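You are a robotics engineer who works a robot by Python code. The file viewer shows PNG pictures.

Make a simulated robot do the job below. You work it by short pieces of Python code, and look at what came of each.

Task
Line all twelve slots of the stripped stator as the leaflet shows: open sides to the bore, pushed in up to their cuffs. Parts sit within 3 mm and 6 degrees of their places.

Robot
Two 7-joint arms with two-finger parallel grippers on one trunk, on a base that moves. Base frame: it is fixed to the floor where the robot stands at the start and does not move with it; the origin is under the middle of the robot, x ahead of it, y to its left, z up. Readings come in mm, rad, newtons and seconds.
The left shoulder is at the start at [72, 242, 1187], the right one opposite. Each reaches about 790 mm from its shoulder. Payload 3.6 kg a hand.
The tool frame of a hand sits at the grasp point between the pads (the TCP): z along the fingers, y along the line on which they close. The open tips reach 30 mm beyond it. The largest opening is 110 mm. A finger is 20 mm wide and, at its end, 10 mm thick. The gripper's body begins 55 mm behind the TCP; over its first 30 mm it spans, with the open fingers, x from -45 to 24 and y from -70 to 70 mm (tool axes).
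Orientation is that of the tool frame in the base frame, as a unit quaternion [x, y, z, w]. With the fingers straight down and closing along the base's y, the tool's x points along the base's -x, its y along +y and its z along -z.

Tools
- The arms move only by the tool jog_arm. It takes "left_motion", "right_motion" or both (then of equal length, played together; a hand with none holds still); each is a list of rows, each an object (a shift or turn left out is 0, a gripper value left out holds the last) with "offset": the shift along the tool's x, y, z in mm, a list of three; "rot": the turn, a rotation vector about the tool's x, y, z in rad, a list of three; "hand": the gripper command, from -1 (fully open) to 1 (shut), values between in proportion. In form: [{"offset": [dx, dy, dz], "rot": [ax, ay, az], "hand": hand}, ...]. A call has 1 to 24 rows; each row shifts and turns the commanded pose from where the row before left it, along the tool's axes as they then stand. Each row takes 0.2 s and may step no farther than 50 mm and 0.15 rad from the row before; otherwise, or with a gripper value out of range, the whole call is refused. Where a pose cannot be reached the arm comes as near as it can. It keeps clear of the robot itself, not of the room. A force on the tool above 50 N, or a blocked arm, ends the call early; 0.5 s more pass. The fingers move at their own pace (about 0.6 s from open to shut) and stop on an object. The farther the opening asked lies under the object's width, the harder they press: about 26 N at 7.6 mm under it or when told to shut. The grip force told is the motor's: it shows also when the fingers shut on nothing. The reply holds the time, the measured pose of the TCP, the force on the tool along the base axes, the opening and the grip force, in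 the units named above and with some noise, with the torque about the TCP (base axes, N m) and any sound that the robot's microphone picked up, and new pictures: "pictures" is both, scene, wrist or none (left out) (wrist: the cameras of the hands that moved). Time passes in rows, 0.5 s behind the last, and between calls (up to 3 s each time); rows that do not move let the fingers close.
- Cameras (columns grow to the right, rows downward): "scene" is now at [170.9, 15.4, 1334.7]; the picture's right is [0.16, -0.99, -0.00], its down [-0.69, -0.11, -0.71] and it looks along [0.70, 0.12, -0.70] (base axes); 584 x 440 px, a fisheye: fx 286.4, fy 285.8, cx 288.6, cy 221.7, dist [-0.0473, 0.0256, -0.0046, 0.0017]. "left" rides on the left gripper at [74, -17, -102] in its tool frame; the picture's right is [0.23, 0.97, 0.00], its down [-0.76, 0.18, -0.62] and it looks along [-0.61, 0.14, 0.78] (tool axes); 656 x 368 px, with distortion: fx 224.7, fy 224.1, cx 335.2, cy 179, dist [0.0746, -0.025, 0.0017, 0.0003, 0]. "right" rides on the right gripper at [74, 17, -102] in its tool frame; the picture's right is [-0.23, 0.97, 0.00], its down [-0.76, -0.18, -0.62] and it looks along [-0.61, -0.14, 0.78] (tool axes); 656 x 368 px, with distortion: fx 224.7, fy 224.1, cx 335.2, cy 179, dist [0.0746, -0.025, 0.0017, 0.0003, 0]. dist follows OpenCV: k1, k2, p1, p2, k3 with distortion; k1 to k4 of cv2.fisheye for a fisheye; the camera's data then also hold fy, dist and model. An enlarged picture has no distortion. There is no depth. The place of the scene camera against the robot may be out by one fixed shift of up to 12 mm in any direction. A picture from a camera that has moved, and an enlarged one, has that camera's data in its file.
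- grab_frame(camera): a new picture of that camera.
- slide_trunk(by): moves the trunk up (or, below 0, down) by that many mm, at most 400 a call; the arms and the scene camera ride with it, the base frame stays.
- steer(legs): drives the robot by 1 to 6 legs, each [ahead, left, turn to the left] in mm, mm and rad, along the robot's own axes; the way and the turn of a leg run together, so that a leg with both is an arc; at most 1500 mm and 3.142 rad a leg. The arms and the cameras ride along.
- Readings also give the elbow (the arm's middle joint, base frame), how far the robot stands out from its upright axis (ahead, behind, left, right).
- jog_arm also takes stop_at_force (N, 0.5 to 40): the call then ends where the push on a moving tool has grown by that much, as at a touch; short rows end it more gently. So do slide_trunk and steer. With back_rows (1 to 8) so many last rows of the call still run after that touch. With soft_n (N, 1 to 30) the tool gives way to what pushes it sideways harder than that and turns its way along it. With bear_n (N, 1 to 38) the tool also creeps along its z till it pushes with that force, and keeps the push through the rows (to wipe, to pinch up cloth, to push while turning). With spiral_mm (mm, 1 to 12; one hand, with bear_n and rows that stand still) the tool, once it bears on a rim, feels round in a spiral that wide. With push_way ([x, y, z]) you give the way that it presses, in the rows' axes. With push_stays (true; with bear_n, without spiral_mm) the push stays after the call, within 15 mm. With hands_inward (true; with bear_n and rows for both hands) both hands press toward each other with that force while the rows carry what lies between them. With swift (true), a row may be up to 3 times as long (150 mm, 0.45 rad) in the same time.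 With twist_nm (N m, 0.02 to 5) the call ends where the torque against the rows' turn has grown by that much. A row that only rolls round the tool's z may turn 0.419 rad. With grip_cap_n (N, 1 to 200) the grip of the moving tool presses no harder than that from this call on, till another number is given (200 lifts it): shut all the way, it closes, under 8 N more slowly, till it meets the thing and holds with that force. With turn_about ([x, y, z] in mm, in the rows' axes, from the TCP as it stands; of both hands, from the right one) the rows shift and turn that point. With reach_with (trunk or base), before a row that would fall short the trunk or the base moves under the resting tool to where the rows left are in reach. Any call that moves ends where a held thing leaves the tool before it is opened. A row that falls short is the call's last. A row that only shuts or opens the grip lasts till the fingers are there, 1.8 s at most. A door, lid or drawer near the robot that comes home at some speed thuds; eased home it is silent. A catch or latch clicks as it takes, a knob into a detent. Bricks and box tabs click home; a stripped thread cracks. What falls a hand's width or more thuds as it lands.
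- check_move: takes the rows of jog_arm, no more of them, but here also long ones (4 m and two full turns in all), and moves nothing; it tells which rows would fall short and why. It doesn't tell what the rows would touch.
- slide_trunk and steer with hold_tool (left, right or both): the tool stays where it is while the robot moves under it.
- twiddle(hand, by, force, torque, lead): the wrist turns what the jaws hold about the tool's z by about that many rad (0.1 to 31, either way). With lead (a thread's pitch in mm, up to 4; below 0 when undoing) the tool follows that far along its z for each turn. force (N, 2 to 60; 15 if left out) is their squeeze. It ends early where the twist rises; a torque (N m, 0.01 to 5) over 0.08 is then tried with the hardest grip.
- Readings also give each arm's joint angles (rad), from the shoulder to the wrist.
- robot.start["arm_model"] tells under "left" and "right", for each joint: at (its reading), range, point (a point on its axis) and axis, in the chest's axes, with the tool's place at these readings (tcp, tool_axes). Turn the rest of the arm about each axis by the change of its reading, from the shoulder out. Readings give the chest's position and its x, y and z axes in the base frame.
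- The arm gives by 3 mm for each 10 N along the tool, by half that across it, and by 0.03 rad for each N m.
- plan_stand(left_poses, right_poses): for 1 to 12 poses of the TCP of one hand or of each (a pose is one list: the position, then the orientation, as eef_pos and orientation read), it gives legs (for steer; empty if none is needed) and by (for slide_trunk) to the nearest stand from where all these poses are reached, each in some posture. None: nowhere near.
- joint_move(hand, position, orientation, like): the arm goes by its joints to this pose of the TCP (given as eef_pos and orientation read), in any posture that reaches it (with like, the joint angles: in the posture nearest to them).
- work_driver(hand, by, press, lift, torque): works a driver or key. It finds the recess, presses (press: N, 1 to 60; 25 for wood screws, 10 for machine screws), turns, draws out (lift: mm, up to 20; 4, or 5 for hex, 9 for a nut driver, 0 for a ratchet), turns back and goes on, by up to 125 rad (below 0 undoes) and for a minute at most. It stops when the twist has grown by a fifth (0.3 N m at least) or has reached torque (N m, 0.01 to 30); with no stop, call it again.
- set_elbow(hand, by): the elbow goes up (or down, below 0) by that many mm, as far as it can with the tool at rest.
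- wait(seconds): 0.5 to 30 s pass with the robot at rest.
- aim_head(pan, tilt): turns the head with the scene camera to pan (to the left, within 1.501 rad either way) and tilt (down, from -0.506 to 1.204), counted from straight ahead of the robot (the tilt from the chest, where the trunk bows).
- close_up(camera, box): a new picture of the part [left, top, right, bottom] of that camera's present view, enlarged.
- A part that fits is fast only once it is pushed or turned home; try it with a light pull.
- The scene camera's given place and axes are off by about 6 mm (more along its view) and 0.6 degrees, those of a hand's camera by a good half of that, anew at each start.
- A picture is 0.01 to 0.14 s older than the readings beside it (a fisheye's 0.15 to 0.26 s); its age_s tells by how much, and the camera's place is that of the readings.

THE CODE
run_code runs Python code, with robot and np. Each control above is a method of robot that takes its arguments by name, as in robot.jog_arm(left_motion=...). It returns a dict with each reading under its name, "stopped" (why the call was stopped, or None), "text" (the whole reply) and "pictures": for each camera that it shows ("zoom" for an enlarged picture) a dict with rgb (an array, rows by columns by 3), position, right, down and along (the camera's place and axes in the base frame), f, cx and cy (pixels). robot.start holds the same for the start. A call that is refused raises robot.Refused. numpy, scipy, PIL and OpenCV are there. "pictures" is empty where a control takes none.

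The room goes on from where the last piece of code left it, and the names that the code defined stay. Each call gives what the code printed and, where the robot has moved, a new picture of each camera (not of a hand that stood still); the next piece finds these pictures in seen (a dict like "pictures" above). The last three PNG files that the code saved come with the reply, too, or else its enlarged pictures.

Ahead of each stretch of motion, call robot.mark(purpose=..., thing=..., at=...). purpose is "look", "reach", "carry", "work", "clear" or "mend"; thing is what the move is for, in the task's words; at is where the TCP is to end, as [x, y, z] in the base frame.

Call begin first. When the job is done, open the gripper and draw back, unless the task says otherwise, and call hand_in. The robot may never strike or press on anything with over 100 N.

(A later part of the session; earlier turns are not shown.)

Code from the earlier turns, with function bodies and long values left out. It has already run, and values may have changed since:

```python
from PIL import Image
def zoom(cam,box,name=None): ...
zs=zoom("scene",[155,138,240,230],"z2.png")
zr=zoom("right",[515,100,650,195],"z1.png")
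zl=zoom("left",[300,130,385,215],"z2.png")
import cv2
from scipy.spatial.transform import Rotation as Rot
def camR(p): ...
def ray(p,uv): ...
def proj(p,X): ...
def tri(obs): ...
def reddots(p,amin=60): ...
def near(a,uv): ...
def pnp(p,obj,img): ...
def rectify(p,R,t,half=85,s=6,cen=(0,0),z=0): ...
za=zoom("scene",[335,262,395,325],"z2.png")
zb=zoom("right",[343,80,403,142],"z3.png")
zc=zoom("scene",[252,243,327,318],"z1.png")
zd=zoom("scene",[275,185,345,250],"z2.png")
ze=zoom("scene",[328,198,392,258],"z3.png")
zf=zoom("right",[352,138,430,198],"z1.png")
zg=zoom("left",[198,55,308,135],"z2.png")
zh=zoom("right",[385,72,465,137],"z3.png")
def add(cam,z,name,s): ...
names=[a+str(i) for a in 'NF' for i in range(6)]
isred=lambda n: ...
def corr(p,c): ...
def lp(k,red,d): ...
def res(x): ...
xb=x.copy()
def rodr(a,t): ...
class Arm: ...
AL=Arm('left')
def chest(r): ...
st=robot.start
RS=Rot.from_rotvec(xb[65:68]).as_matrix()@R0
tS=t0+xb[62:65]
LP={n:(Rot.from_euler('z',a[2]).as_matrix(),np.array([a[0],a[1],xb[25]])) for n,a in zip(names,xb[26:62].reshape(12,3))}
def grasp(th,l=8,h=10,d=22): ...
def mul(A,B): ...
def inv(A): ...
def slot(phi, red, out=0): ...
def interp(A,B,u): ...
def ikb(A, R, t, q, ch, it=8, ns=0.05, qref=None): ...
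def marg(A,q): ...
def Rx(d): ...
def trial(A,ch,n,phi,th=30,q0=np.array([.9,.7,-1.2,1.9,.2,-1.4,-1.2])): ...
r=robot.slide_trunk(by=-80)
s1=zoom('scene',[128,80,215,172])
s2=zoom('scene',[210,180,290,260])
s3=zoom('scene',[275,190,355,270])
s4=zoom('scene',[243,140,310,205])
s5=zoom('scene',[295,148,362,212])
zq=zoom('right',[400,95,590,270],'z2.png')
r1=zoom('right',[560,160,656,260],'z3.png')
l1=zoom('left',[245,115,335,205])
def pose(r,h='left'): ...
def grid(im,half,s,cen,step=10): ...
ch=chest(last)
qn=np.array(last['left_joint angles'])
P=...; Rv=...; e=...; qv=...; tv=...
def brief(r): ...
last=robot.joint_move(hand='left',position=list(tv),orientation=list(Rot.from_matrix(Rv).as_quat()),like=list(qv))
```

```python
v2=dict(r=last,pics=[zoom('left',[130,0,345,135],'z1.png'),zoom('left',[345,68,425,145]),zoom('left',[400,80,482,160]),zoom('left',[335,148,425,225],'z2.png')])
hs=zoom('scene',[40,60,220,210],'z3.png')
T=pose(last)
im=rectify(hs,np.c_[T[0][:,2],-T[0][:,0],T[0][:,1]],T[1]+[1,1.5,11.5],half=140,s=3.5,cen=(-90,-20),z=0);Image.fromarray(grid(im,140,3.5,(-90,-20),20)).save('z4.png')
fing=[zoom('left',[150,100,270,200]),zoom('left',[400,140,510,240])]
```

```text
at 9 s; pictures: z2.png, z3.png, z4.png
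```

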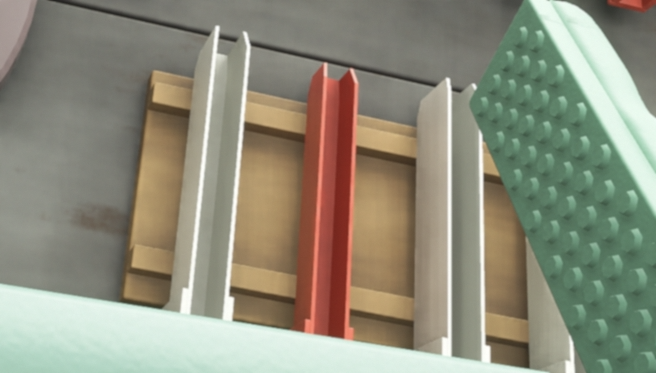

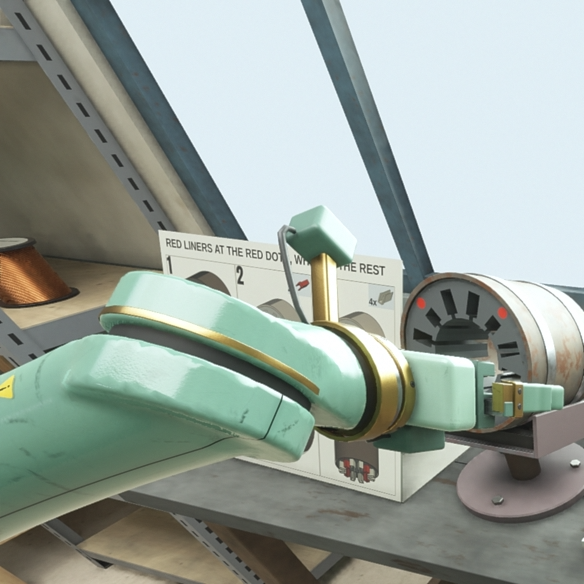

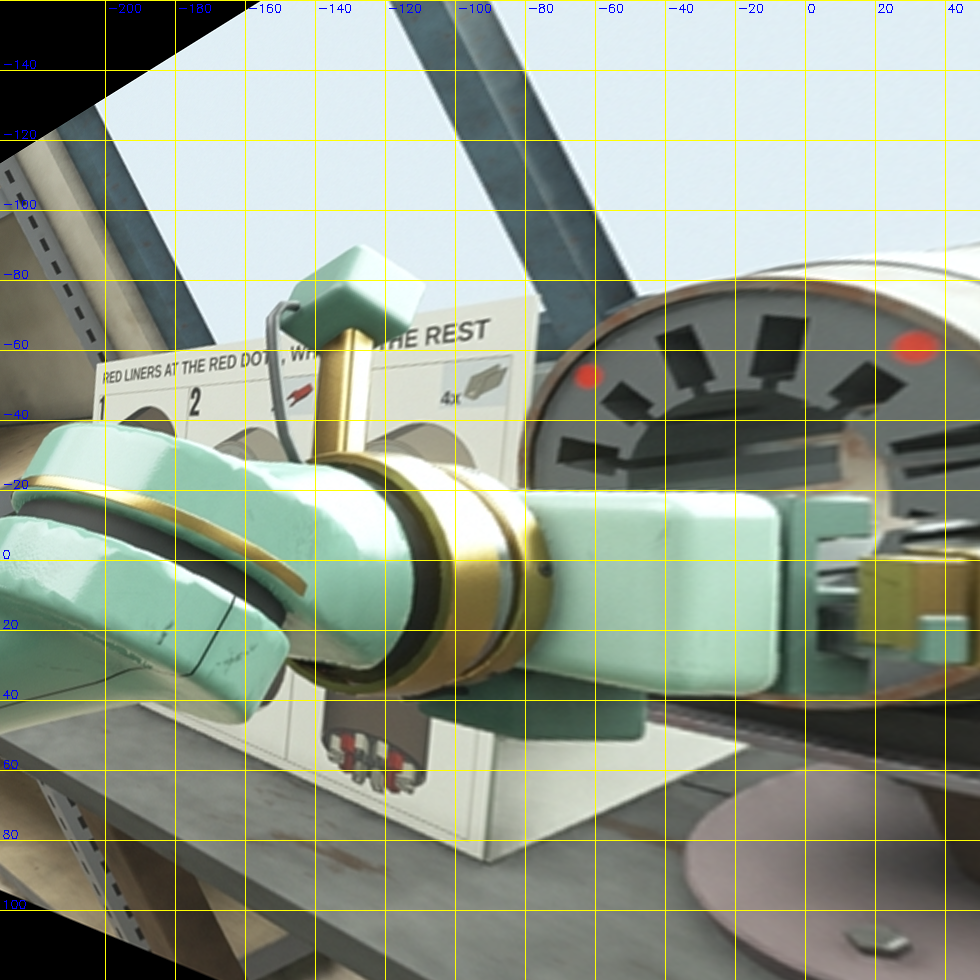

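```python
DN=['a','ai','ac','Lc','L','Lt','HW','HR','hb','hf','dt','at','Lf','sa','ri','rW','rR','rd','rr']
dims=np.array([6.1,4.9,8.0,21.6,115.5,4,24.2,16.2,1.9,3.1,1.5,5.2,113,6.5,44.2,68,60,70.6,5.3])
E_={k:np.eye(len(DN))[i] for i,k in enumerate(DN)};Z_=np.zeros(len(DN))
def dd(d=None): return dict(zip(DN,dims if d is None else d))
def mkmodel(segs,step=2.0):
    M=[];Tn=[];W=[]
    for A,B in segs:
        A=np.array(A);B=np.array(B);v=(B-A)@dims;l=np.linalg.norm(v);n=int(np.clip(l/step,2,12))
        for u in (np.arange(n)+1)/(n+1): M.append(A+u*(B-A));Tn.append(v/l)
    return np.array(M),np.array(Tn)
def linermodel(red):
    e=E_;H=e['HR'] if red else e['HW'];S=[];Lb=e['L']-e['Lt']
    for s in (1,-1):
        a,ai,ac,at=s*e['a'],s*e['ai'],s*e['ac'],s*e['at']
        S+=[([e['Lc'],a,H],[Lb,a,H]),([Z_,ai,H],[Lb,ai,H]),([e['Lc'],a,e['hb']],[Lb,a,e['hb']]),([Z_,ai,e['hf']],[Lb,ai,e['hf']]),
            ([Z_,ac,H],[e['Lc'],ac,H]),([Z_,ac,Z_],[e['Lc'],ac,Z_]),([Z_,ac,Z_],[Z_,ac,H]),([Z_,ai,H],[Z_,ac,H]),([e['Lc'],a,H],[e['Lc'],ac,H]),
            ([e['L'],at,e['hf']],[e['L'],at,H-e['dt']]),([Lb,ai,H],[e['L'],ai,H-e['dt']])]
    S+=[([Z_,-e['ac'],Z_],[Z_,e['ac'],Z_]),([e['Lf'],-e['ai'],e['hf']],[e['Lf'],e['ai'],e['hf']])]
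    return mkmodel(S)
PHIS=list(range(-165,180,30));redphi=lambda p:(p-45)%90==0
def statormodel():
    # stator frame like a liner's: x into the stator, y left, z up
    e=E_;S=[];M2=[];T2=[]
    for ph in PHIS:
        R=Rx(ph);ro=e['rR'] if redphi(ph) else e['rW']
        c=[R@np.array([Z_,s*e['sa'],-r]) for s,r in ((1,e['ri']),(1,ro),(-1,ro),(-1,e['ri']))]
        S+=[(c[0],c[1]),(c[1],c[2]),(c[2],c[3]),(c[0],.72*c[0]+.28*c[3]),(c[3],.72*c[3]+.28*c[0])]
        if redphi(ph):
            for t in np.arange(16)*np.pi/8:
                M2.append(R@np.array([Z_,np.cos(t)*e['rr'],-e['rd']+np.sin(t)*e['rr']]));T2.append(R@np.array([0,-np.sin(t),np.cos(t)]))
    M,Tn=mkmodel(S,2.5);return np.r_[M,M2],np.r_[Tn,T2]
MOD={'R':linermodel(1),'W':linermodel(0),'S':statormodel()}
kind=lambda n:'S' if n=='S' else ('R' if isred(n) else 'W')
def lboxes(red):
    d=dd();H=d['HR'] if red else d['HW'];B=[]
    for s in (1,-1):
        B+=[((0,s*d['ai'],0),(d['Lc'],s*d['ac'],H)),((0,s*d['ai'],d['hb']),(d['L']-d['Lt'],s*d['a'],H)),((0,s*d['ai'],d['hf']),(d['L'],s*d['at'],H-d['dt']))]
    return B+[((0,-d['ac'],0),(d['Lc'],d['ac'],d['hf'])),((0,-d['a'],d['hb']),(d['L']-d['Lt'],d['a'],d['hf']))]
def hboxes(w,g=2.0):
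    B=[((-45,-72,-100),(26,72,-53))]
    for s in (1,-1): B+=[((-10-g,s*(w/2-g),-60),(10+g,s*(w/2+10+g),30+g)),((-10-g,s*(w/2-g),-60),(10+g,s*(w/2+15+g),4+g))]
    return B
def occl(C,P,T,boxes,grow=-0.03):
    c=(C-T[1])@T[0];p=(P-T[1])@T[0];d=p-c;d[np.abs(d)<1e-9]=1e-9;h=np.zeros(len(P),bool)
    for a,b in boxes:
        lo=np.minimum(a,b)-grow;hi=np.maximum(a,b)+grow;t1=(lo-c)/d;t2=(hi-c)/d
        tn=np.minimum(t1,t2).max(1);tf=np.maximum(t1,t2).min(1);h|=(tn<tf)&(tn<1)&(tf>0)
    return h
def pj(p,C,P):
    c=(P-C[1])@C[0];return c[:,:2]/c[:,2:]*p['f']+[p['cx'],p['cy']]
def visible(p,C,k,T,occ=()):
    M,Tn=MOD[k];P=(M@dims)@T[0].T+T[1];uv=pj(p,C,P);t=pj(p,C,P+Tn@T[0].T)-uv;tl=np.linalg.norm(t,axis=1);t/=tl[:,None]
    h,w=p['rgb'].shape[:2];ok=(uv[:,0]>8)&(uv[:,0]<w-9)&(uv[:,1]>8)&(uv[:,1]<h-9)&((P-C[1])@C[0][:,2]>10)
    if k!='S': ok&=~occl(C[1],P,T,lboxes(k=='R'))
    for To,B,g in occ: ok&=~occl(C[1],P,To,B,g)
    i=np.nonzero(ok)[0];return i,uv[i],t[i]
def grads(p):
    if 'g' not in p:
        im=cv2.GaussianBlur(p['rgb'].astype(np.float32),(0,0),0.9);p['g']=(cv2.Sobel(im,-1,1,0,ksize=1)/2,cv2.Sobel(im,-1,0,1,ksize=1)/2)
    return p['g']
def gnorm(p,Q,n):
    gx,gy=grads(p);Q=Q.astype(np.float32);f=lambda g:cv2.remap(g,Q[...,0],Q[...,1],cv2.INTER_CUBIC)
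    return f(gx)*n[:,0,None,None]+f(gy)*n[:,1,None,None]
def measure(p,C,k,T,occ=(),w=3,thr=1.5):
    i,uv,t=visible(p,C,k,T,occ)
    if len(i)==0: return None
    n=np.c_[-t[:,1],t[:,0]];s=np.arange(-w-.25,w+.26,.25);Q=uv[:,None]+s[None,:,None]*n[:,None]
    g=np.linalg.norm(sum(gnorm(p,Q+j*t[:,None],n) for j in (-1.5,0,1.5))/3,axis=2)/1.73
    pk=(g[:,1:-1]>g[:,:-2])&(g[:,1:-1]>=g[:,2:])&(g[:,1:-1]>thr);sc=pk*np.sqrt(g[:,1:-1])*np.exp(-(s[1:-1]/w)**2)
    j=sc.argmax(1)+1;ok=sc.max(1)>0
    return i[ok],(uv+s[j][:,None]*n)[ok],n[ok]
def coarse(p,C,objs,rng=25):
    U=[];N=[]
    for k,T,occ in objs:
        i,uv,t=visible(p,C,k,T,occ);U.append(uv);N.append(np.c_[-t[:,1],t[:,0]])
    U=np.vstack(U);N=np.vstack(N)
    if len(U)<10: return np.zeros(2)
    g=np.arange(-rng,rng+.1);sh=np.array(np.meshgrid(g,g)).reshape(2,-1).T
    sc=np.sqrt(np.linalg.norm(gnorm(p,U[:,None]+sh[None],N),axis=2)).sum(0);return sh[sc.argmax()]
def overlay(p,C,objs,name=None,sc=2):
    im=cv2.resize(p['rgb'],None,fx=sc,fy=sc,interpolation=cv2.INTER_CUBIC)
    for k,T,occ in objs:
        i,uv,t=visible(p,C,k,T,occ)
        for a,b in zip(uv,t): cv2.line(im,tuple(np.int32(((a+.5-b)*sc-.5)*16).tolist()),tuple(np.int32(((a+.5+b)*sc-.5)*16).tolist()),(0,255,0) if k=='S' else (0,60,255),1,cv2.LINE_AA,4)
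    if name: Image.fromarray(im).save(name)
    return im
def X6(v): return Rot.from_rotvec(v[3:]).as_matrix(),np.array(v[:3],float)
def V6(T): return np.r_[T[1],Rot.from_matrix(T[0]).as_rotvec()]
cam0=lambda p:(camR(p),np.array(p['position'],float))
OBJ=dict(LP);OBJ['S']=(np.c_[RS[:,2],-RS[:,0],-RS[:,1]],tS.copy())
MNT={c:V6(mul(inv(cam0(z)),cam0(corr(z,xb[6*i:6*i+6])))) for i,(c,z) in enumerate(zip('srl',(zs,zr,zl)))}
ST=[]
def station(c,r,pics,objs):
    s=dict(c=c,r=r,pics=pics,objs=list(objs),C0=cam0(pics[0]),n=np.zeros(6));return s
def scam(s): return mul(mul(s['C0'],X6(MNT[s['c']])),X6(s['n']))
def sobjs(s):
    out=[];h={'l':'left','r':'right','s':'left'}[s['c']]
    for n in s['objs']:
        occ=[(pose(s['r'],h),hboxes(s['r'][h+'_width']),0)]+[(OBJ[m],lboxes(isred(m)),.7) for m in s['objs'] if m!=n and m!='S']
        out.append((kind(n),OBJ[n],occ))
    return out
allo=names+['S']
ST=[station('s',st,[zs,za,zc,zd,ze],allo),station('r',st,[zr,zb,zf,zh],allo),station('l',st,[zl,zg],allo),
    station('s',r,[s1,s2,s3,s4,s5],allo),station('r',r,[r1,zq],allo),station('l',r,[l1],allo),station('l',last,v2['pics'],allo)]
for s in ST:
    print(s['c'],[coarse(p,scam(s),sobjs(s)).tolist() for p in s['pics']])
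overlay(v2['pics'][0],scam(ST[-1]),sobjs(ST[-1]),'z1.png');overlay(v2['pics'][1],scam(ST[-1]),sobjs(ST[-1]),'z2.png');overlay(zc,scam(ST[0]),sobjs(ST[0]),'z3.png');
```

```text
s [[1.0, 0.0], [0.0, 1.0], [0.0, 0.0], [0.0, 1.0], [0.0, 1.0]]
r [[0.0, 1.0], [0.0, 0.0], [0.0, 0.0], [0.0, 0.0]]
l [[0.0, 0.0], [0.0, 0.0]]
s [[-7.0, -7.0], [-2.0, -5.0], [1.0, -4.0], [-1.0, -6.0], [1.0, -6.0]]
r [[6.0, -2.0], [1.0, -2.0]]
l [[1.0, -1.0]]
l [[23.0, -4.0], [21.0, -1.0], [19.0, -1.0], [24.0, -4.0]]
at 9 s; pictures: z1.png, z2.png, z3.png
```

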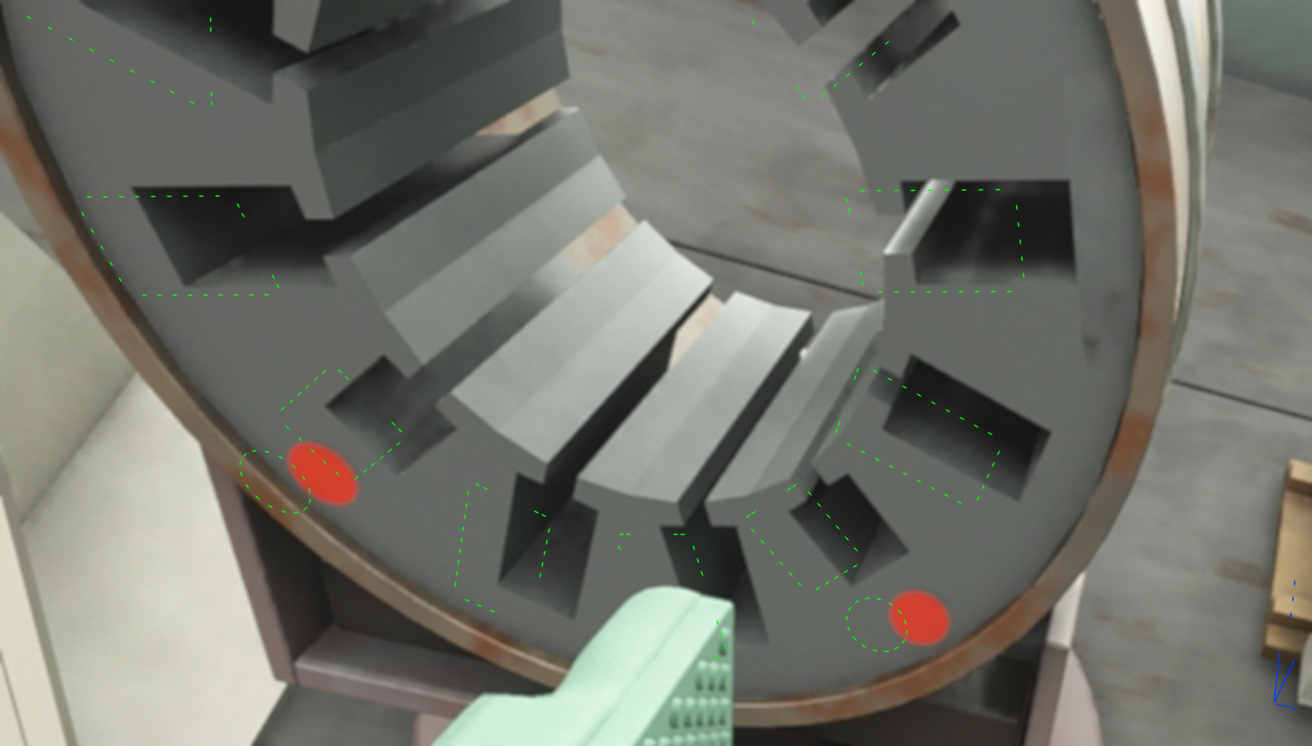

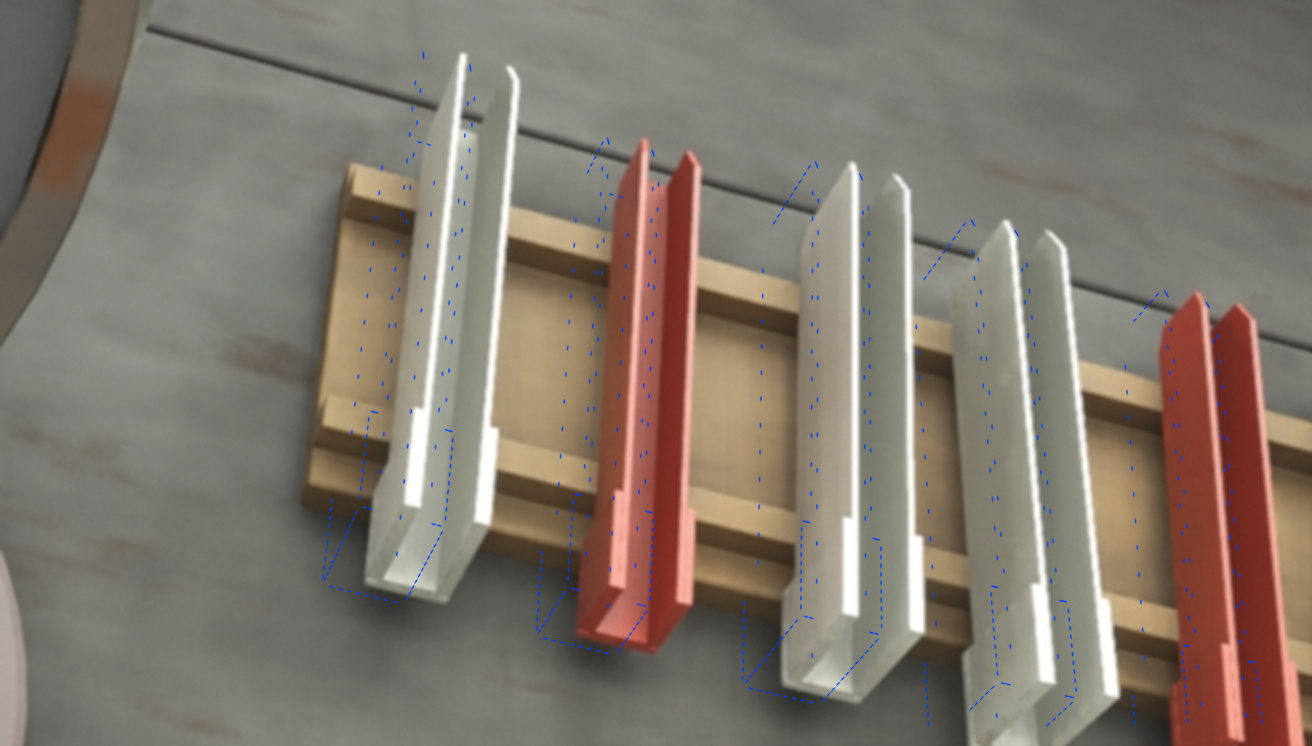

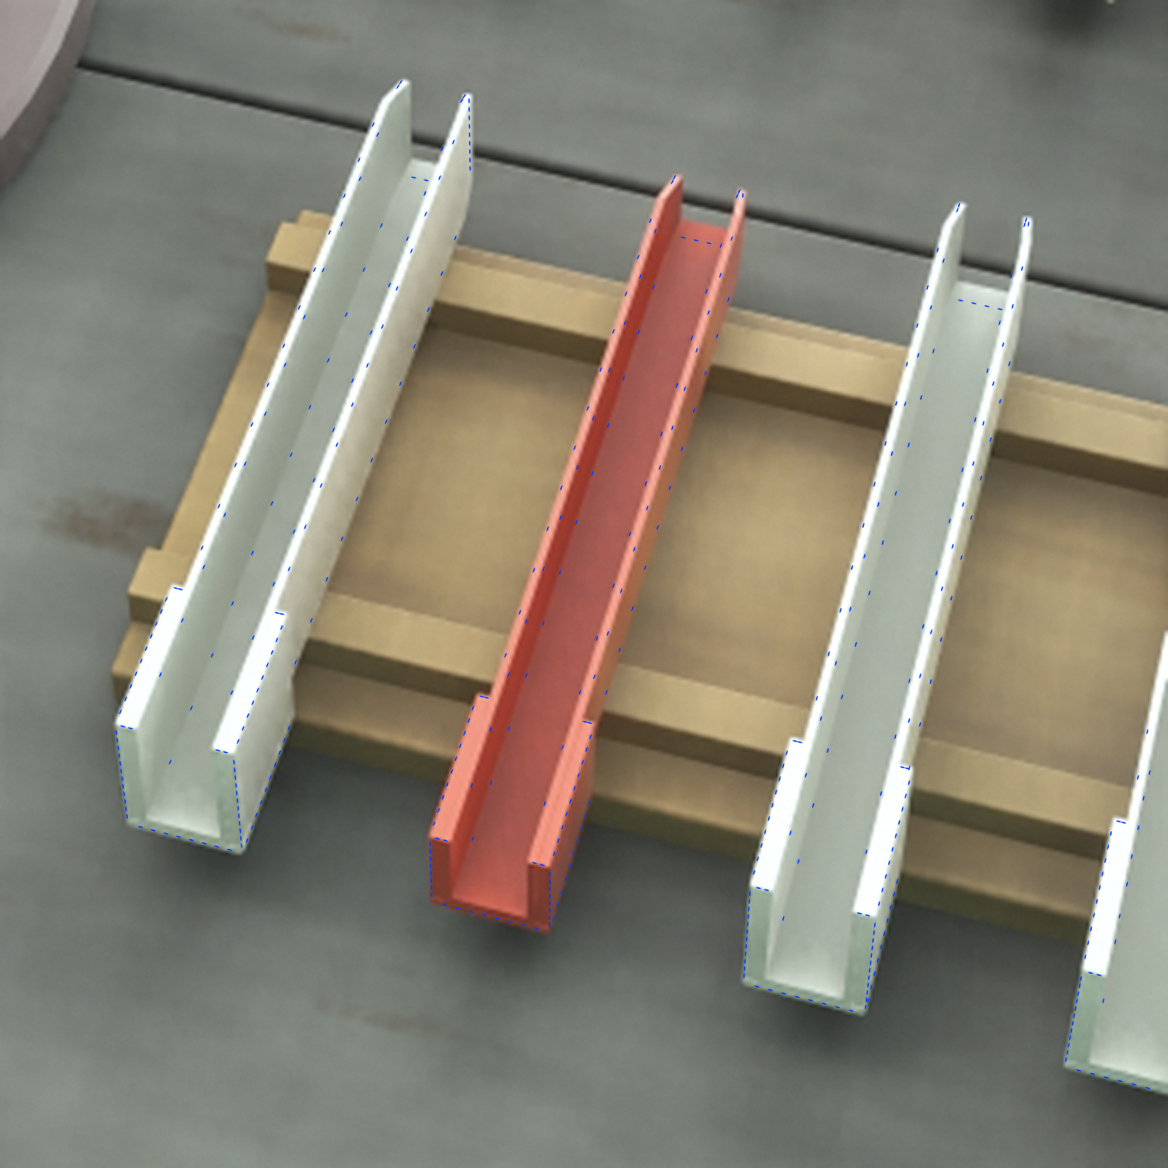

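```python
import time
dims[DN.index('Lf')]=115.8
def meas_station(s,w=3,shift=0):
    s['m']=[];C=scam(s);ob=sobjs(s)
    for p in s['pics']:
        q=p;grads(p)
        if shift:
            sh=coarse(p,C,ob,shift);q=dict(p);q['cx']+=sh[0];q['cy']+=sh[1]
        for n,(k,T,occ) in zip(s['objs'],ob):
            m=measure(q,C,k,T,occ,w)
            if m is not None and len(m[0])>3: s['m'].append((p,n,m))
def eres(p,C,k,T,m,d=None):
    P=(MOD[k][0][m[0]]@(dims if d is None else d))@T[0].T+T[1];return ((pj(p,C,P)-m[1])*m[2]).sum(1)
def ejac(p,C,k,T,m):
    M=MOD[k][0][m[0]];X=M@dims;P=X@T[0].T+T[1];c=(P-C[1])@C[0];n=m[2]
    gc=p['f']*np.c_[n/c[:,2:],-(n*c[:,:2]).sum(1)/c[:,2]**2];go=gc@C[0].T@T[0]
    r=((c[:,:2]/c[:,2:]*p['f']+[p['cx'],p['cy']]-m[1])*n).sum(1)
    return r,np.c_[-gc,-np.cross(c,gc)],np.c_[go,np.cross(X,go)],np.einsum('ni,nij->nj',go,M)
dims0=dims.copy()
def bundle(ST,it=6,sig=1.5,fitd=True):
    global dims
    on=list(OBJ);oi={n:18+6*len(ST)+6*i for i,n in enumerate(on)};di=18+6*len(ST)+6*len(on);N=di+len(dims)
    for _ in range(it):
        H=np.zeros((N,N));b=np.zeros(N);rr=[]
        def acc(ix,J,r): ix=np.array(ix);H[np.ix_(ix,ix)]+=J.T@J;b[ix]+=J.T@r
        for j,s in enumerate(ST):
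            C=scam(s);ci=6*'srl'.index(s['c']);ra=[]
            for p,n,m in s['m']:
                r,Jc,Jo,Jd=ejac(p,C,kind(n),OBJ[n],m);sc=max(.5,1.5*np.median(np.abs(r)));w=1/np.sqrt(1+(r/sc)**2)/sig;ra+=list(r)
                acc(np.r_[ci:ci+6,18+6*j:24+6*j,oi[n]:oi[n]+6,di:N],np.c_[Jc,Jc,Jo,Jd]*w[:,None],r*w)
            rr.append(np.median(np.abs(ra)))
            W=np.diag(1/np.array(s.get('sig',[1,1,1,.003,.003,.003])));acc(np.r_[18+6*j:24+6*j],W,W@s['n'])
        for i,c in enumerate('srl'):
            W=np.diag(1/np.array([8,8,8,.008,.008,.008] if c=='s' else [2.5,2.5,2.5,.005,.005,.005]));acc(np.r_[6*i:6*i+6],W,W@MNT[c])
        for n in names:
            T=OBJ[n];acc([oi[n]+3,oi[n]+4],np.eye(2)/.003,np.array([T[0][2,1],-T[0][2,0]])/.003)
            if n!='N2': acc([oi[n]+2,oi['N2']+2],np.array([[1,-1]])/.15,np.array([T[1][2]-OBJ['N2'][1][2]])/.15)
        W=np.diag(1/(0.5+.05*dims0));acc(np.r_[di:N],W,W@(dims-dims0))
        if not fitd: H[di:,di:]+=1e9*np.eye(len(dims))
        dx=-np.linalg.solve(H+1e-6*np.eye(N),b)
        for i,c in enumerate('srl'): MNT[c]=MNT[c]+dx[6*i:6*i+6]
        for j,s in enumerate(ST): s['n']=s['n']+dx[18+6*j:24+6*j]
        for n in on: OBJ[n]=mul(OBJ[n],X6(dx[oi[n]:oi[n]+6]))
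        dims=dims+dx[di:]
    sd=np.sqrt(np.diag(np.linalg.inv(H+1e-6*np.eye(N))))
    return np.array(rr),sd[12:18],sd[oi['S']:oi['S']+6],sd[oi['F1']:oi['F1']+3],sd[di+4]
def report():
    print({k:round(v,2) for k,v in zip(DN,dims.tolist())});print(MNT)
    for n in OBJ: print(n,OBJ[n][1].round(1),Rot.from_matrix(OBJ[n][0]).as_euler('ZYX',degrees=True).round(2))
    for s in ST: print(s['c'],s['n'][:3].round(2),(s['n'][3:]*1000).round(1))
t_=time.time()
for s in ST: meas_station(s,4,30)
print(bundle(ST,fitd=False))
for w in (3,2.5,2):
    for s in ST: meas_station(s,w)
    print(bundle(ST))
report();print(time.time()-t_)
overlay(v2['pics'][0],scam(ST[-1]),sobjs(ST[-1]),'z1.png');overlay(v2['pics'][1],scam(ST[-1]),sobjs(ST[-1]),'z2.png');
```

```text
(array([0.386, 0.288, 0.381, 0.334, 0.319, 0.483, 0.368]), array([0.713, 0.732, 1.772, 0.002, 0.002, 0.003]), array([1.533, 0.873, 1.276, 0.001, 0.001, 0.002]), array([1.149, 1.038, 1.617]), np.float64(3.162277553513143e-05))
(array([0.194, 0.148, 0.294, 0.138, 0.206, 0.429, 0.174]), array([0.723, 0.742, 1.775, 0.002, 0.002, 0.003]), array([1.921, 0.992, 1.424, 0.001, 0.001, 0.002]), array([1.68 , 1.049, 2.232]), np.float64(0.42604535157961043))
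(array([0.241, 0.043, 0.259, 0.216, 0.218, 0.479, 0.225]), array([0.722, 0.74 , 1.775, 0.002, 0.002, 0.003]), array([1.922, 0.993, 1.423, 0.001, 0.001, 0.002]), array([1.682, 1.05 , 2.231]), np.float64(0.4289480094630996))
(array([0.241, 0.04 , 0.255, 0.229, 0.239, 0.487, 0.243]), array([0.722, 0.741, 1.775, 0.002, 0.002, 0.003]), array([1.922, 0.993, 1.423, 0.001, 0.001, 0.002]), array([1.682, 1.05 , 2.231]), np.float64(0.42907302668849945))
{'a': 6.37, 'ai': 5.01, 'ac': 8.09, 'Lc': 21.96, 'L': 115.58, 'Lt': 4.22, 'HW': 24.55, 'HR': 16.54, 'hb': 1.8, 'hf': 3.15, 'dt': 1.98, 'at': 5.48, 'Lf': 116.34, 'sa': 6.62, 'ri': 44.07, 'rW': 67.77, 'rR': 59.79, 'rd': 70.51, 'rr': 5.17}
{'s': array([ 3.343,  7.854,  9.041,  0.003,  0.008, -0.004]), 'r': array([-0.488,  2.263, -1.253,  0.001, -0.003,  0.003]), 'l': array([-3.528,  1.863,  0.277, -0.003,  0.007, -0.   ])}
N0 [447.6 103.9 830.8] [-6.36 -0.03 -0.02]
N1 [443.   62.2 830.8] [-6.36 -0.01  0.04]
N2 [438.3  20.5 830.7] [-6.39 -0.03  0.02]
N3 [433.6 -21.2 830.8] [-6.41 -0.07  0.03]
N4 [430.4 -58.2 830.8] [-7.9  -0.06  0.03]
N5 [ 424.2 -104.6  830.8] [-6.37 -0.06  0.02]
F0 [626.2  83.9 830.7] [-6.4  -0.07  0.01]
F1 [621.6  42.2 830.7] [-6.4  -0.09 -0.01]
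F2 [616.8   0.5 830.7] [-6.37 -0.05  0.05]
F3 [608.6 -38.1 830.7] [-3.93 -0.05  0.01]
F4 [607.5 -82.9 830.7] [-6.37 -0.03  0.02]
F5 [ 602.9 -124.6  830.7] [-6.36 -0.06  0.06]
S [ 551.6  253.  1017.3] [-6.37 20.03  0.01]
s [-0.02  0.59 -2.18] [ 1.6  0.5 -0.4]
r [-0.37 -0.03 -0.58] [ 1.5 -0.   0.2]
l [-0.17 -0.26  0.26] [0.3 0.5 1.2]
s [ 0.08 -0.47  2.32] [-1.2  0.6 -0.2]
r [0.29 0.39 0.38] [-1.3 -1.1  0.7]
l [ 0.01  0.33 -0.46] [-0.1 -0.2 -1.5]
l [-0.41  0.23  0.24] [-1.2  2.2  0.2]
12.06731104850769
at 9 s; pictures: z1.png, z2.png
```

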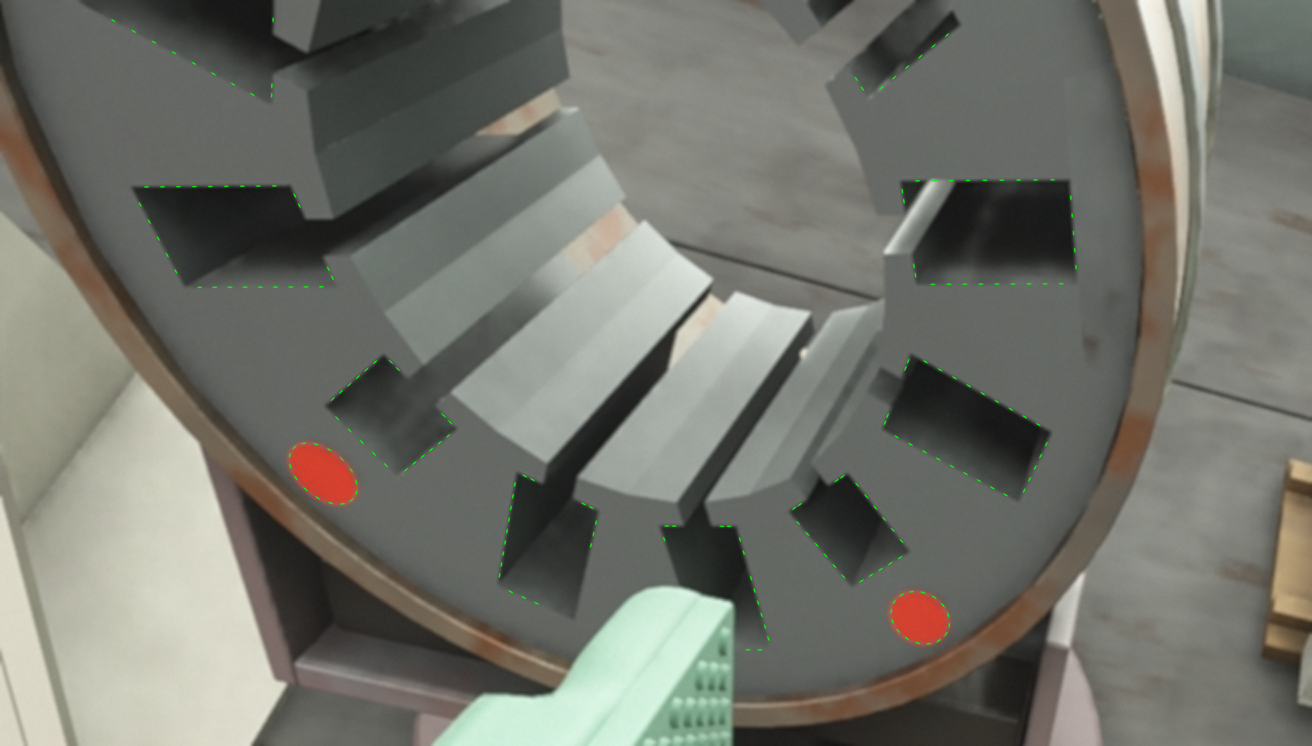

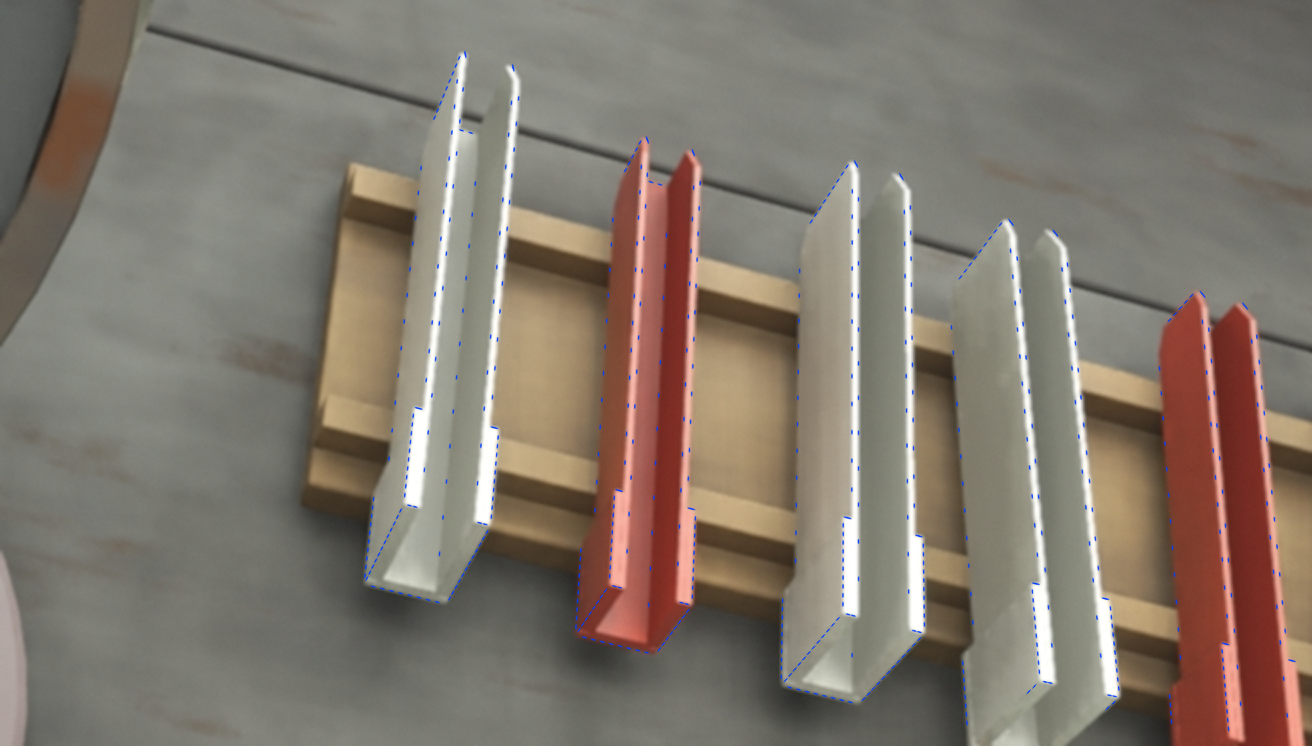

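```python
def withC(p,C):
    q=dict(p);q['position']=C[1];q['right'],q['down'],q['along']=C[0].T;return q
A=withC(za,scam(ST[0]));B=withC(zb,scam(ST[1]));Cc=withC(zg,scam(ST[2]))
def inl(n,X): return (X-OBJ[n][1])@OBJ[n][0]
for nm,o in dict(plate_front_top=[(A,(390,455)),(B,(176,127))],plate_front_bot=[(A,(385,467)),(B,(176,122))],rail1_front=[(A,(400,408)),(B,(179,154))],rail1_back=[(A,(400,381)),(B,(181,172))],
                 rail2_front=[(A,(407,205)),(B,(190,289))],rail2_back=[(A,(408,180)),(B,(192,306))],plate_back_top=[(A,(401,169)),(B,(193,316))],seam=[(A,(546,149)),(B,(110,363)),(Cc,(55,218))]).items():
    X,e=tri(o);print(nm,X.round(1),inl('N5',X).round(1),e.round(2))
A=withC(ze,scam(ST[0]));B=withC(zf,scam(ST[1]))
for nm,o in dict(plate_front_top=[(A,(476,452)),(B,(96,147))],plate_front_bot=[(A,(471,466)),(B,(96,141))],rail1_front=[(A,(484,415)),(B,(98,170))]).items():
    X,e=tri(o);print(nm,X.round(1),inl('F5',X).round(1),e.round(2))
```

```text
plate_front_top [ 446.4 -127.2  824.8] [ 24.6 -19.9  -6. ] [0.01 0.01]
plate_front_bot [ 446.1 -127.   819.7] [ 24.2 -19.8 -11.1] [0.22 0.22]
rail1_front [ 454.1 -127.9  834. ] [ 32.3 -19.8   3.2] [0.07 0.07]
rail1_back [ 461.8 -128.6  833.4] [ 40.  -19.7   2.6] [0.13 0.13]
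rail2_front [ 514.2 -134.9  832. ] [ 92.8 -20.1   1.2] [0.07 0.07]
rail2_back [ 522.  -135.6  832.3] [100.7 -19.9   1.4] [0.21 0.21]
plate_back_top [ 530.9 -136.5  824.4] [109.6 -19.8  -6.5] [0.17 0.17]
seam [ 550.8 -179.   815.2] [134.1 -59.9 -15.7] [0.54 0.45 0.49]
plate_front_top [ 624.1 -146.7  826.2] [ 23.5 -19.7  -4.5] [0.06 0.06]
plate_front_bot [ 625.  -146.8  819.2] [ 24.4 -19.7 -11.5] [0.36 0.36]
rail1_front [ 631.5 -147.6  834.7] [ 31.  -19.7   4. ] [0.1 0.1]
at 9 s; pictures: none, as the robot has not moved
```

```python
A=withC(zs,scam(ST[0]));B=withC(zr,scam(ST[1]));Cc=withC(r1,scam(ST[4]));Dd=withC(zl,scam(ST[2]))
for nm,o in dict(top=[(A,(523,503)),(B,(66,125)),(Cc,(246,115))],bot=[(B,(22,55)),(Cc,(194,33)),(Dd,(222,20))],left=[(B,(331,20)),(Cc,(499,6)),(Dd,(446,91))]).items():
    X,e=tri(o);print(nm,X.round(1),inl('S',X).round(1),e.round(2))
from scipy.interpolate import BPoly
CMD=(Rv.copy(),tv.copy())
hand=lambda w:float(1-2*w/110)
def sh(T,v): return T[0],T[1]+T[0]@np.array(v,float)
def grasp2(th,l,h):
    # l,h: place of the finger's upper tip corner in the liner frame
    R,_=grasp(th);return R,np.array([l,0,h])-R@np.array([10,0,30])
def rows_of(P,T0=None,w=None):
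    T=CMD if T0 is None else T0;out=[]
    for i,Q in enumerate(P):
        v=V6(mul(inv(T),Q));d={'offset':v[:3].tolist(),'rot':v[3:].tolist()}
        if w is not None:
            wi=w[i] if isinstance(w,list) else w
            if wi is not None: d['hand']=hand(wi)
        out.append(d);T=Q
    return out
def bez(pts): 
    b=BPoly(np.array(pts,float)[:,None,:],[0,1]);return lambda u:b(u)
def sample(f,vm=40,wm=.14,ease=(.45,.8),end=(.8,.5,.25)):
    U=np.linspace(0,1,301);Ts=[f(u) for u in U]
    c=np.r_[0,np.cumsum([max(np.linalg.norm(b[1]-a[1])/vm,Rot.from_matrix(a[0].T@b[0]).magnitude()/wm,1e-9) for a,b in zip(Ts,Ts[1:])])]
    n=max(0,int(np.ceil(c[-1]-sum(ease)-sum(end))));s=np.cumsum(list(ease)+[1]*n+list(end));return [f(u) for u in np.interp(s/s[-1]*c[-1],c,U)]
def go(P,w=None,**k):
    global CMD,last
    r=robot.jog_arm(left_motion=rows_of(P,w=w),**k);last=r;CMD=P[-1];brief(r)
    e=V6(mul(inv(CMD),pose(r)));print('   err',e[:3].round(1),(e[3:]*1000).round(1),[l for l in r['text'].split('\n') if 'sound' in l or 'heard' in l])
    return r
def boxpts(B,step=8):
    out=[]
    for a,b in B:
        lo=np.minimum(a,b);hi=np.maximum(a,b);g=[np.linspace(l,h,max(2,int((h-l)/step)+2)) for l,h in zip(lo,hi)];out.append(np.array(np.meshgrid(*g)).reshape(3,-1).T)
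    return np.vstack(out)
def sdbox(P,lo,hi):
    q=np.maximum(np.array(lo)-P,P-np.array(hi));return np.linalg.norm(np.maximum(q,0),axis=1)+np.minimum(q.max(1),0)
onrack=set(names)
def clear(P,w=30,held=None,skip=None):
    H=boxpts(hboxes(w,0)[1:]+[((-45,-55,-115),(26,55,-55)),((-45,-45,-240),(45,45,-115)),((55,-35,-132),(95,0,-92))])
    if held is not None: H=np.r_[H,(boxpts([((0,-8,0),(116,8,25))])-held[1])@held[0]]
    o={}
    for T in P:
        W=H@T[0].T+T[1];S=inl('S',W);q=np.c_[np.hypot(S[:,1],S[:,2])-85,np.maximum(-4-S[:,0],S[:,0]-150)]
        d=dict(stator=(np.linalg.norm(np.maximum(q,0),axis=1)+np.minimum(q.max(1),0)).min(),cradle=sdbox(S,(0,-90,-100),(140,90,-45)).min(),
               table=sdbox(W,(350,-900,780),(900,700,819.5)).min(),leaf=sdbox(W,(490,380,800),(700,700,1090)).min(),
               liners=min([sdbox(inl(n,W),(0,-8,0),(116,8,17 if isred(n) else 25)).min() for n in onrack if n!=skip]+[999]))
        for k,v in d.items(): o[k]=round(float(min(o.get(k,999),v)),1)
    return o
def track(P,q=None):
    q=np.array(last['left_joint angles']) if q is None else q;ch=chest(last);mm=9;em=0
    for T in P: q,e,_=ikb(AL,*T,q,ch);mm=min(mm,marg(AL,q));em=max(em,e)
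    return q.round(2),round(mm,2),round(em,1)
G=grasp2(42,18.5,14.0);cur='F1'
pre=mul(sh(OBJ[cur],[-15,0,25]),G)
b=bez([CMD[1],[440,70,1020],pre[1]+[-50,5,60],pre[1]]);C_=CMD
P=sample(lambda u:(interp(C_,pre,u)[0],b(u)));print(len(P),clear(P[:3],110),clear(P[3:],30),track(P))
print(robot.check_move(left_motion=rows_of(P,w=30))['text'])
```

```text
top [533.9 178.1 962.5] [ 10.1 -76.4 -54.6] [0.98 0.94 0.15]
bot [517.3 180.3 915.2] [  10.6  -76.1 -104.8] [0.53 0.58 0.09]
left [534.7 332.3 914.2] [  11.3   76.9 -105.6] [0.16 0.36 0.32]
10 {'stator': 36.5, 'cradle': 41.9, 'table': 170.5, 'leaf': 161.1, 'liners': 134.7} {'stator': 60.4, 'cradle': 55.2, 'table': 35.3, 'leaf': 242.0, 'liners': 11.2} (array([ 1.36,  0.48, -1.21,  1.47,  0.89, -1.3 , -1.86]), np.float64(0.15), np.float64(0.0))
every row is in reach
at 9 s; pictures: scene
```

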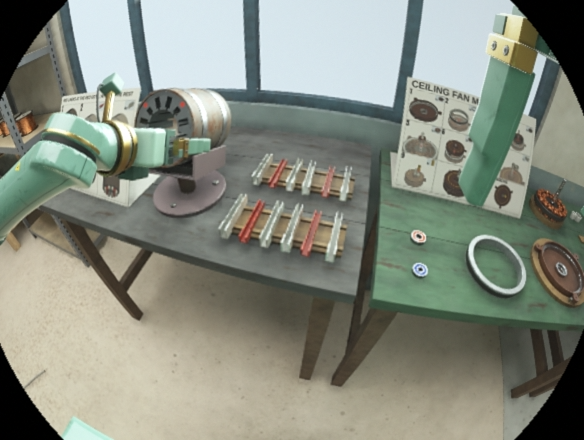

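```python
robot.mark(purpose="reach",thing="red liner",at=mul(OBJ[cur],G)[1].tolist())
r=go(P,w=30,pictures='wrist');print(r['text'])
```

```text
t 11.2 stop None pos [595.7, 45.2, 882.2] F [-0.2, -0.3, 0.6] T [0.0, 0.01, 0.01] w 30.0 0.0 q [1.349, 0.475, -1.196, 1.478, 0.894, -1.309, -1.862] chest [-28.5, -90.6, 1110.5]
   err [-0.4 -0.1 -0.3] [ 1.2 -3.5  0.6] []
clock: 11.2
left_eef_pos: [595.7, 45.2, 882.2]
left_orientation: [0.912, -0.051, 0.405, 0.022]
left_force: [-0.2, -0.3, 0.6]
left_wrist_torque: [0.0, 0.01, 0.01]
left_width: 30.0
left_gripper_force: 0.0
left_joint angles: [1.349, 0.475, -1.196, 1.478, 0.894, -1.309, -1.862]
left_elbow: [257.0, 268.3, 987.0]
right_eef_pos: [214.6, -218.1, 1193.9]
right_orientation: [-0.002, 1.0, -0.001, 0.001]
right_force: [0.0, 0.2, -0.6]
right_wrist_torque: [0.0, 0.0, 0.02]
right_width: 110.0
right_gripper_force: 0.0
right_joint angles: [2.503, 0.618, -1.344, 1.995, -1.621, 2.34, -2.443]
right_elbow: [195.7, -490.6, 1287.8]
left joints allow a turn about the tool's z of: [1.92, -5.934]
trunk travel left (down, up): [-223.0, 540.0]
robot x, y, heading: [-108.5, -91.9, -0.004]
stands out: [737.0, 319.0, 436.0, 466.0]
chest position: [-28.5, -90.6, 1110.5]
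chest axes: [[0.9744, 0.0, -0.2248], [0.0001, 1.0, 0.0001], [0.2248, -0.0002, 0.9744]]
head pan, tilt: [0.164, 0.777]
at 11 s; pictures: scene, left
```

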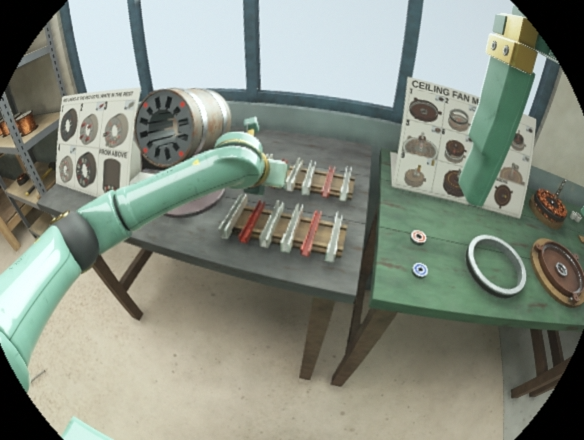

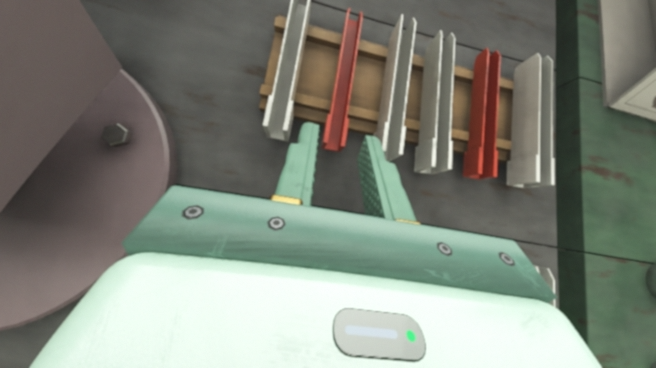

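```python
pics=[zoom('left',[260,0,440,85]),zoom('left',[255,75,425,165]),zoom('left',[400,30,570,195])]
f3=zoom('left',[270,110,420,215])
s=station('l',last,pics,['F%d'%i for i in range(6)]);s['cmd']=CMD;ST.append(s)
print([coarse(p,scam(s),sobjs(s)).tolist() for p in s['pics']])
meas_station(s,4,25);print(bundle(ST))
for w in (3,2):
    meas_station(s,w);print(bundle(ST))
report()
for s_ in ST:
    if s_['c']=='l': print(V6(mul(inv(pose(s_['r'])),s_['C0'])))
TC=X6(np.mean([V6(mul(inv(pose(s_['r'])),s_['C0'])) for s_ in ST if s_['c']=='l'],0));print(TC)
TC=(TC[0],np.array([74,-17,-102.]))
def drawfing(p,w,name):
    C=mul(TC,X6(MNT['l']));im=cv2.resize(p['rgb'],None,fx=2,fy=2,interpolation=cv2.INTER_CUBIC)
    for sg in (1,-1):
        y=sg*w/2;uv=(pj(p,C,np.array([[10,y,-40],[10,y,30],[-10,y,30],[-10,y,-40],[-10,y,30],[10,y,30],[10,y+sg*10,30],[10,y+sg*10,5]]))+.5)*2-.5
        cv2.polylines(im,[np.int32(uv*16)],False,(255,0,255),1,cv2.LINE_AA,4)
    Image.fromarray(im).save(name)
drawfing(f3,30,'z1.png');overlay(pics[0],scam(s),sobjs(s),'z2.png');drawfing(fing[1],110,'z3.png')
```

```text
[[7.0, -3.0], [9.0, -5.0], [4.0, -3.0]]
(array([0.235, 0.12 , 0.258, 0.207, 0.244, 0.473, 0.231, 0.221]), array([0.643, 0.704, 1.683, 0.002, 0.002, 0.002]), array([1.507, 0.76 , 1.295, 0.001, 0.001, 0.002]), array([1.176, 0.829, 1.778]), np.float64(0.3099953634071768))
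(array([0.236, 0.128, 0.258, 0.205, 0.244, 0.47 , 0.231, 0.248]), array([0.643, 0.704, 1.683, 0.002, 0.002, 0.002]), array([1.507, 0.76 , 1.295, 0.001, 0.001, 0.002]), array([1.176, 0.829, 1.778]), np.float64(0.3091469298115712))
(array([0.234, 0.127, 0.257, 0.204, 0.244, 0.472, 0.232, 0.248]), array([0.643, 0.704, 1.683, 0.002, 0.002, 0.002]), array([1.507, 0.76 , 1.295, 0.001, 0.001, 0.002]), array([1.176, 0.829, 1.778]), np.float64(0.30874875981089894))
{'a': 6.37, 'ai': 5.02, 'ac': 8.1, 'Lc': 21.98, 'L': 115.72, 'Lt': 4.37, 'HW': 24.58, 'HR': 16.55, 'hb': 1.74, 'hf': 3.12, 'dt': 2.14, 'at': 5.47, 'Lf': 116.45, 'sa': 6.62, 'ri': 44.1, 'rW': 67.82, 'rR': 59.83, 'rd': 70.56, 'rr': 5.17}
{'s': array([ 3.769,  7.939,  9.284,  0.003,  0.008, -0.004]), 'r': array([-0.877,  2.405, -1.012,  0.001, -0.003,  0.003]), 'l': array([-3.998,  1.866,  0.608, -0.003,  0.007,  0.   ])}
N0 [448.1 103.4 830.2] [-6.39 -0.03 -0.01]
N1 [443.5  61.7 830.2] [-6.39 -0.02  0.04]
N2 [438.7  20.  830.2] [-6.41 -0.04  0.02]
N3 [434.  -21.8 830.2] [-6.44 -0.08  0.03]
N4 [430.8 -58.8 830.2] [-7.92 -0.07  0.03]
N5 [ 424.6 -105.3  830.2] [-6.4  -0.07  0.02]
F0 [626.8  83.3 830.1] [-6.42 -0.08  0.02]
F1 [622.2  41.6 830.1] [-6.43 -0.09 -0.03]
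F2 [617.4  -0.1 830.2] [-6.41 -0.08  0.06]
F3 [609.2 -38.7 830.1] [-3.95 -0.06  0.01]
F4 [608.1 -83.6 830.2] [-6.4  -0.04  0.02]
F5 [ 603.4 -125.3  830.1] [-6.38 -0.05  0.05]
S [ 552.2  252.6 1016.9] [-6.4  20.03  0.01]
s [-0.03  0.55 -2.16] [ 1.6  0.6 -0.3]
r [-0.38  0.01 -0.52] [ 1.5 -0.1  0.3]
l [-0.13 -0.2   0.14] [0.4 0.2 0.7]
s [ 0.09 -0.43  2.31] [-1.2  0.6 -0.2]
r [0.24 0.38 0.36] [-1.2 -1.2  0.8]
l [ 0.    0.3  -0.57] [ 0.  -0.5 -1.9]
l [ 0.38 -0.04  0.48] [-0.9  2.3 -0.2]
l [-0.89  0.24  0.05] [-0.7  0.6  1.5]
[  74.94   -18.454 -101.614   -0.568   -0.451    1.287]
[  73.964  -17.249 -100.663   -0.566   -0.448    1.286]
[  73.282  -16.917 -100.955   -0.569   -0.451    1.289]
[  76.053  -14.678 -101.052   -0.568   -0.449    1.285]
(array([[ 0.228, -0.762, -0.607],
       [ 0.974,  0.178,  0.142],
       [-0.   , -0.623,  0.782]]), array([  74.56 ,  -16.824, -101.071]))
at 11 s; pictures: z1.png, z2.png, z3.png
```

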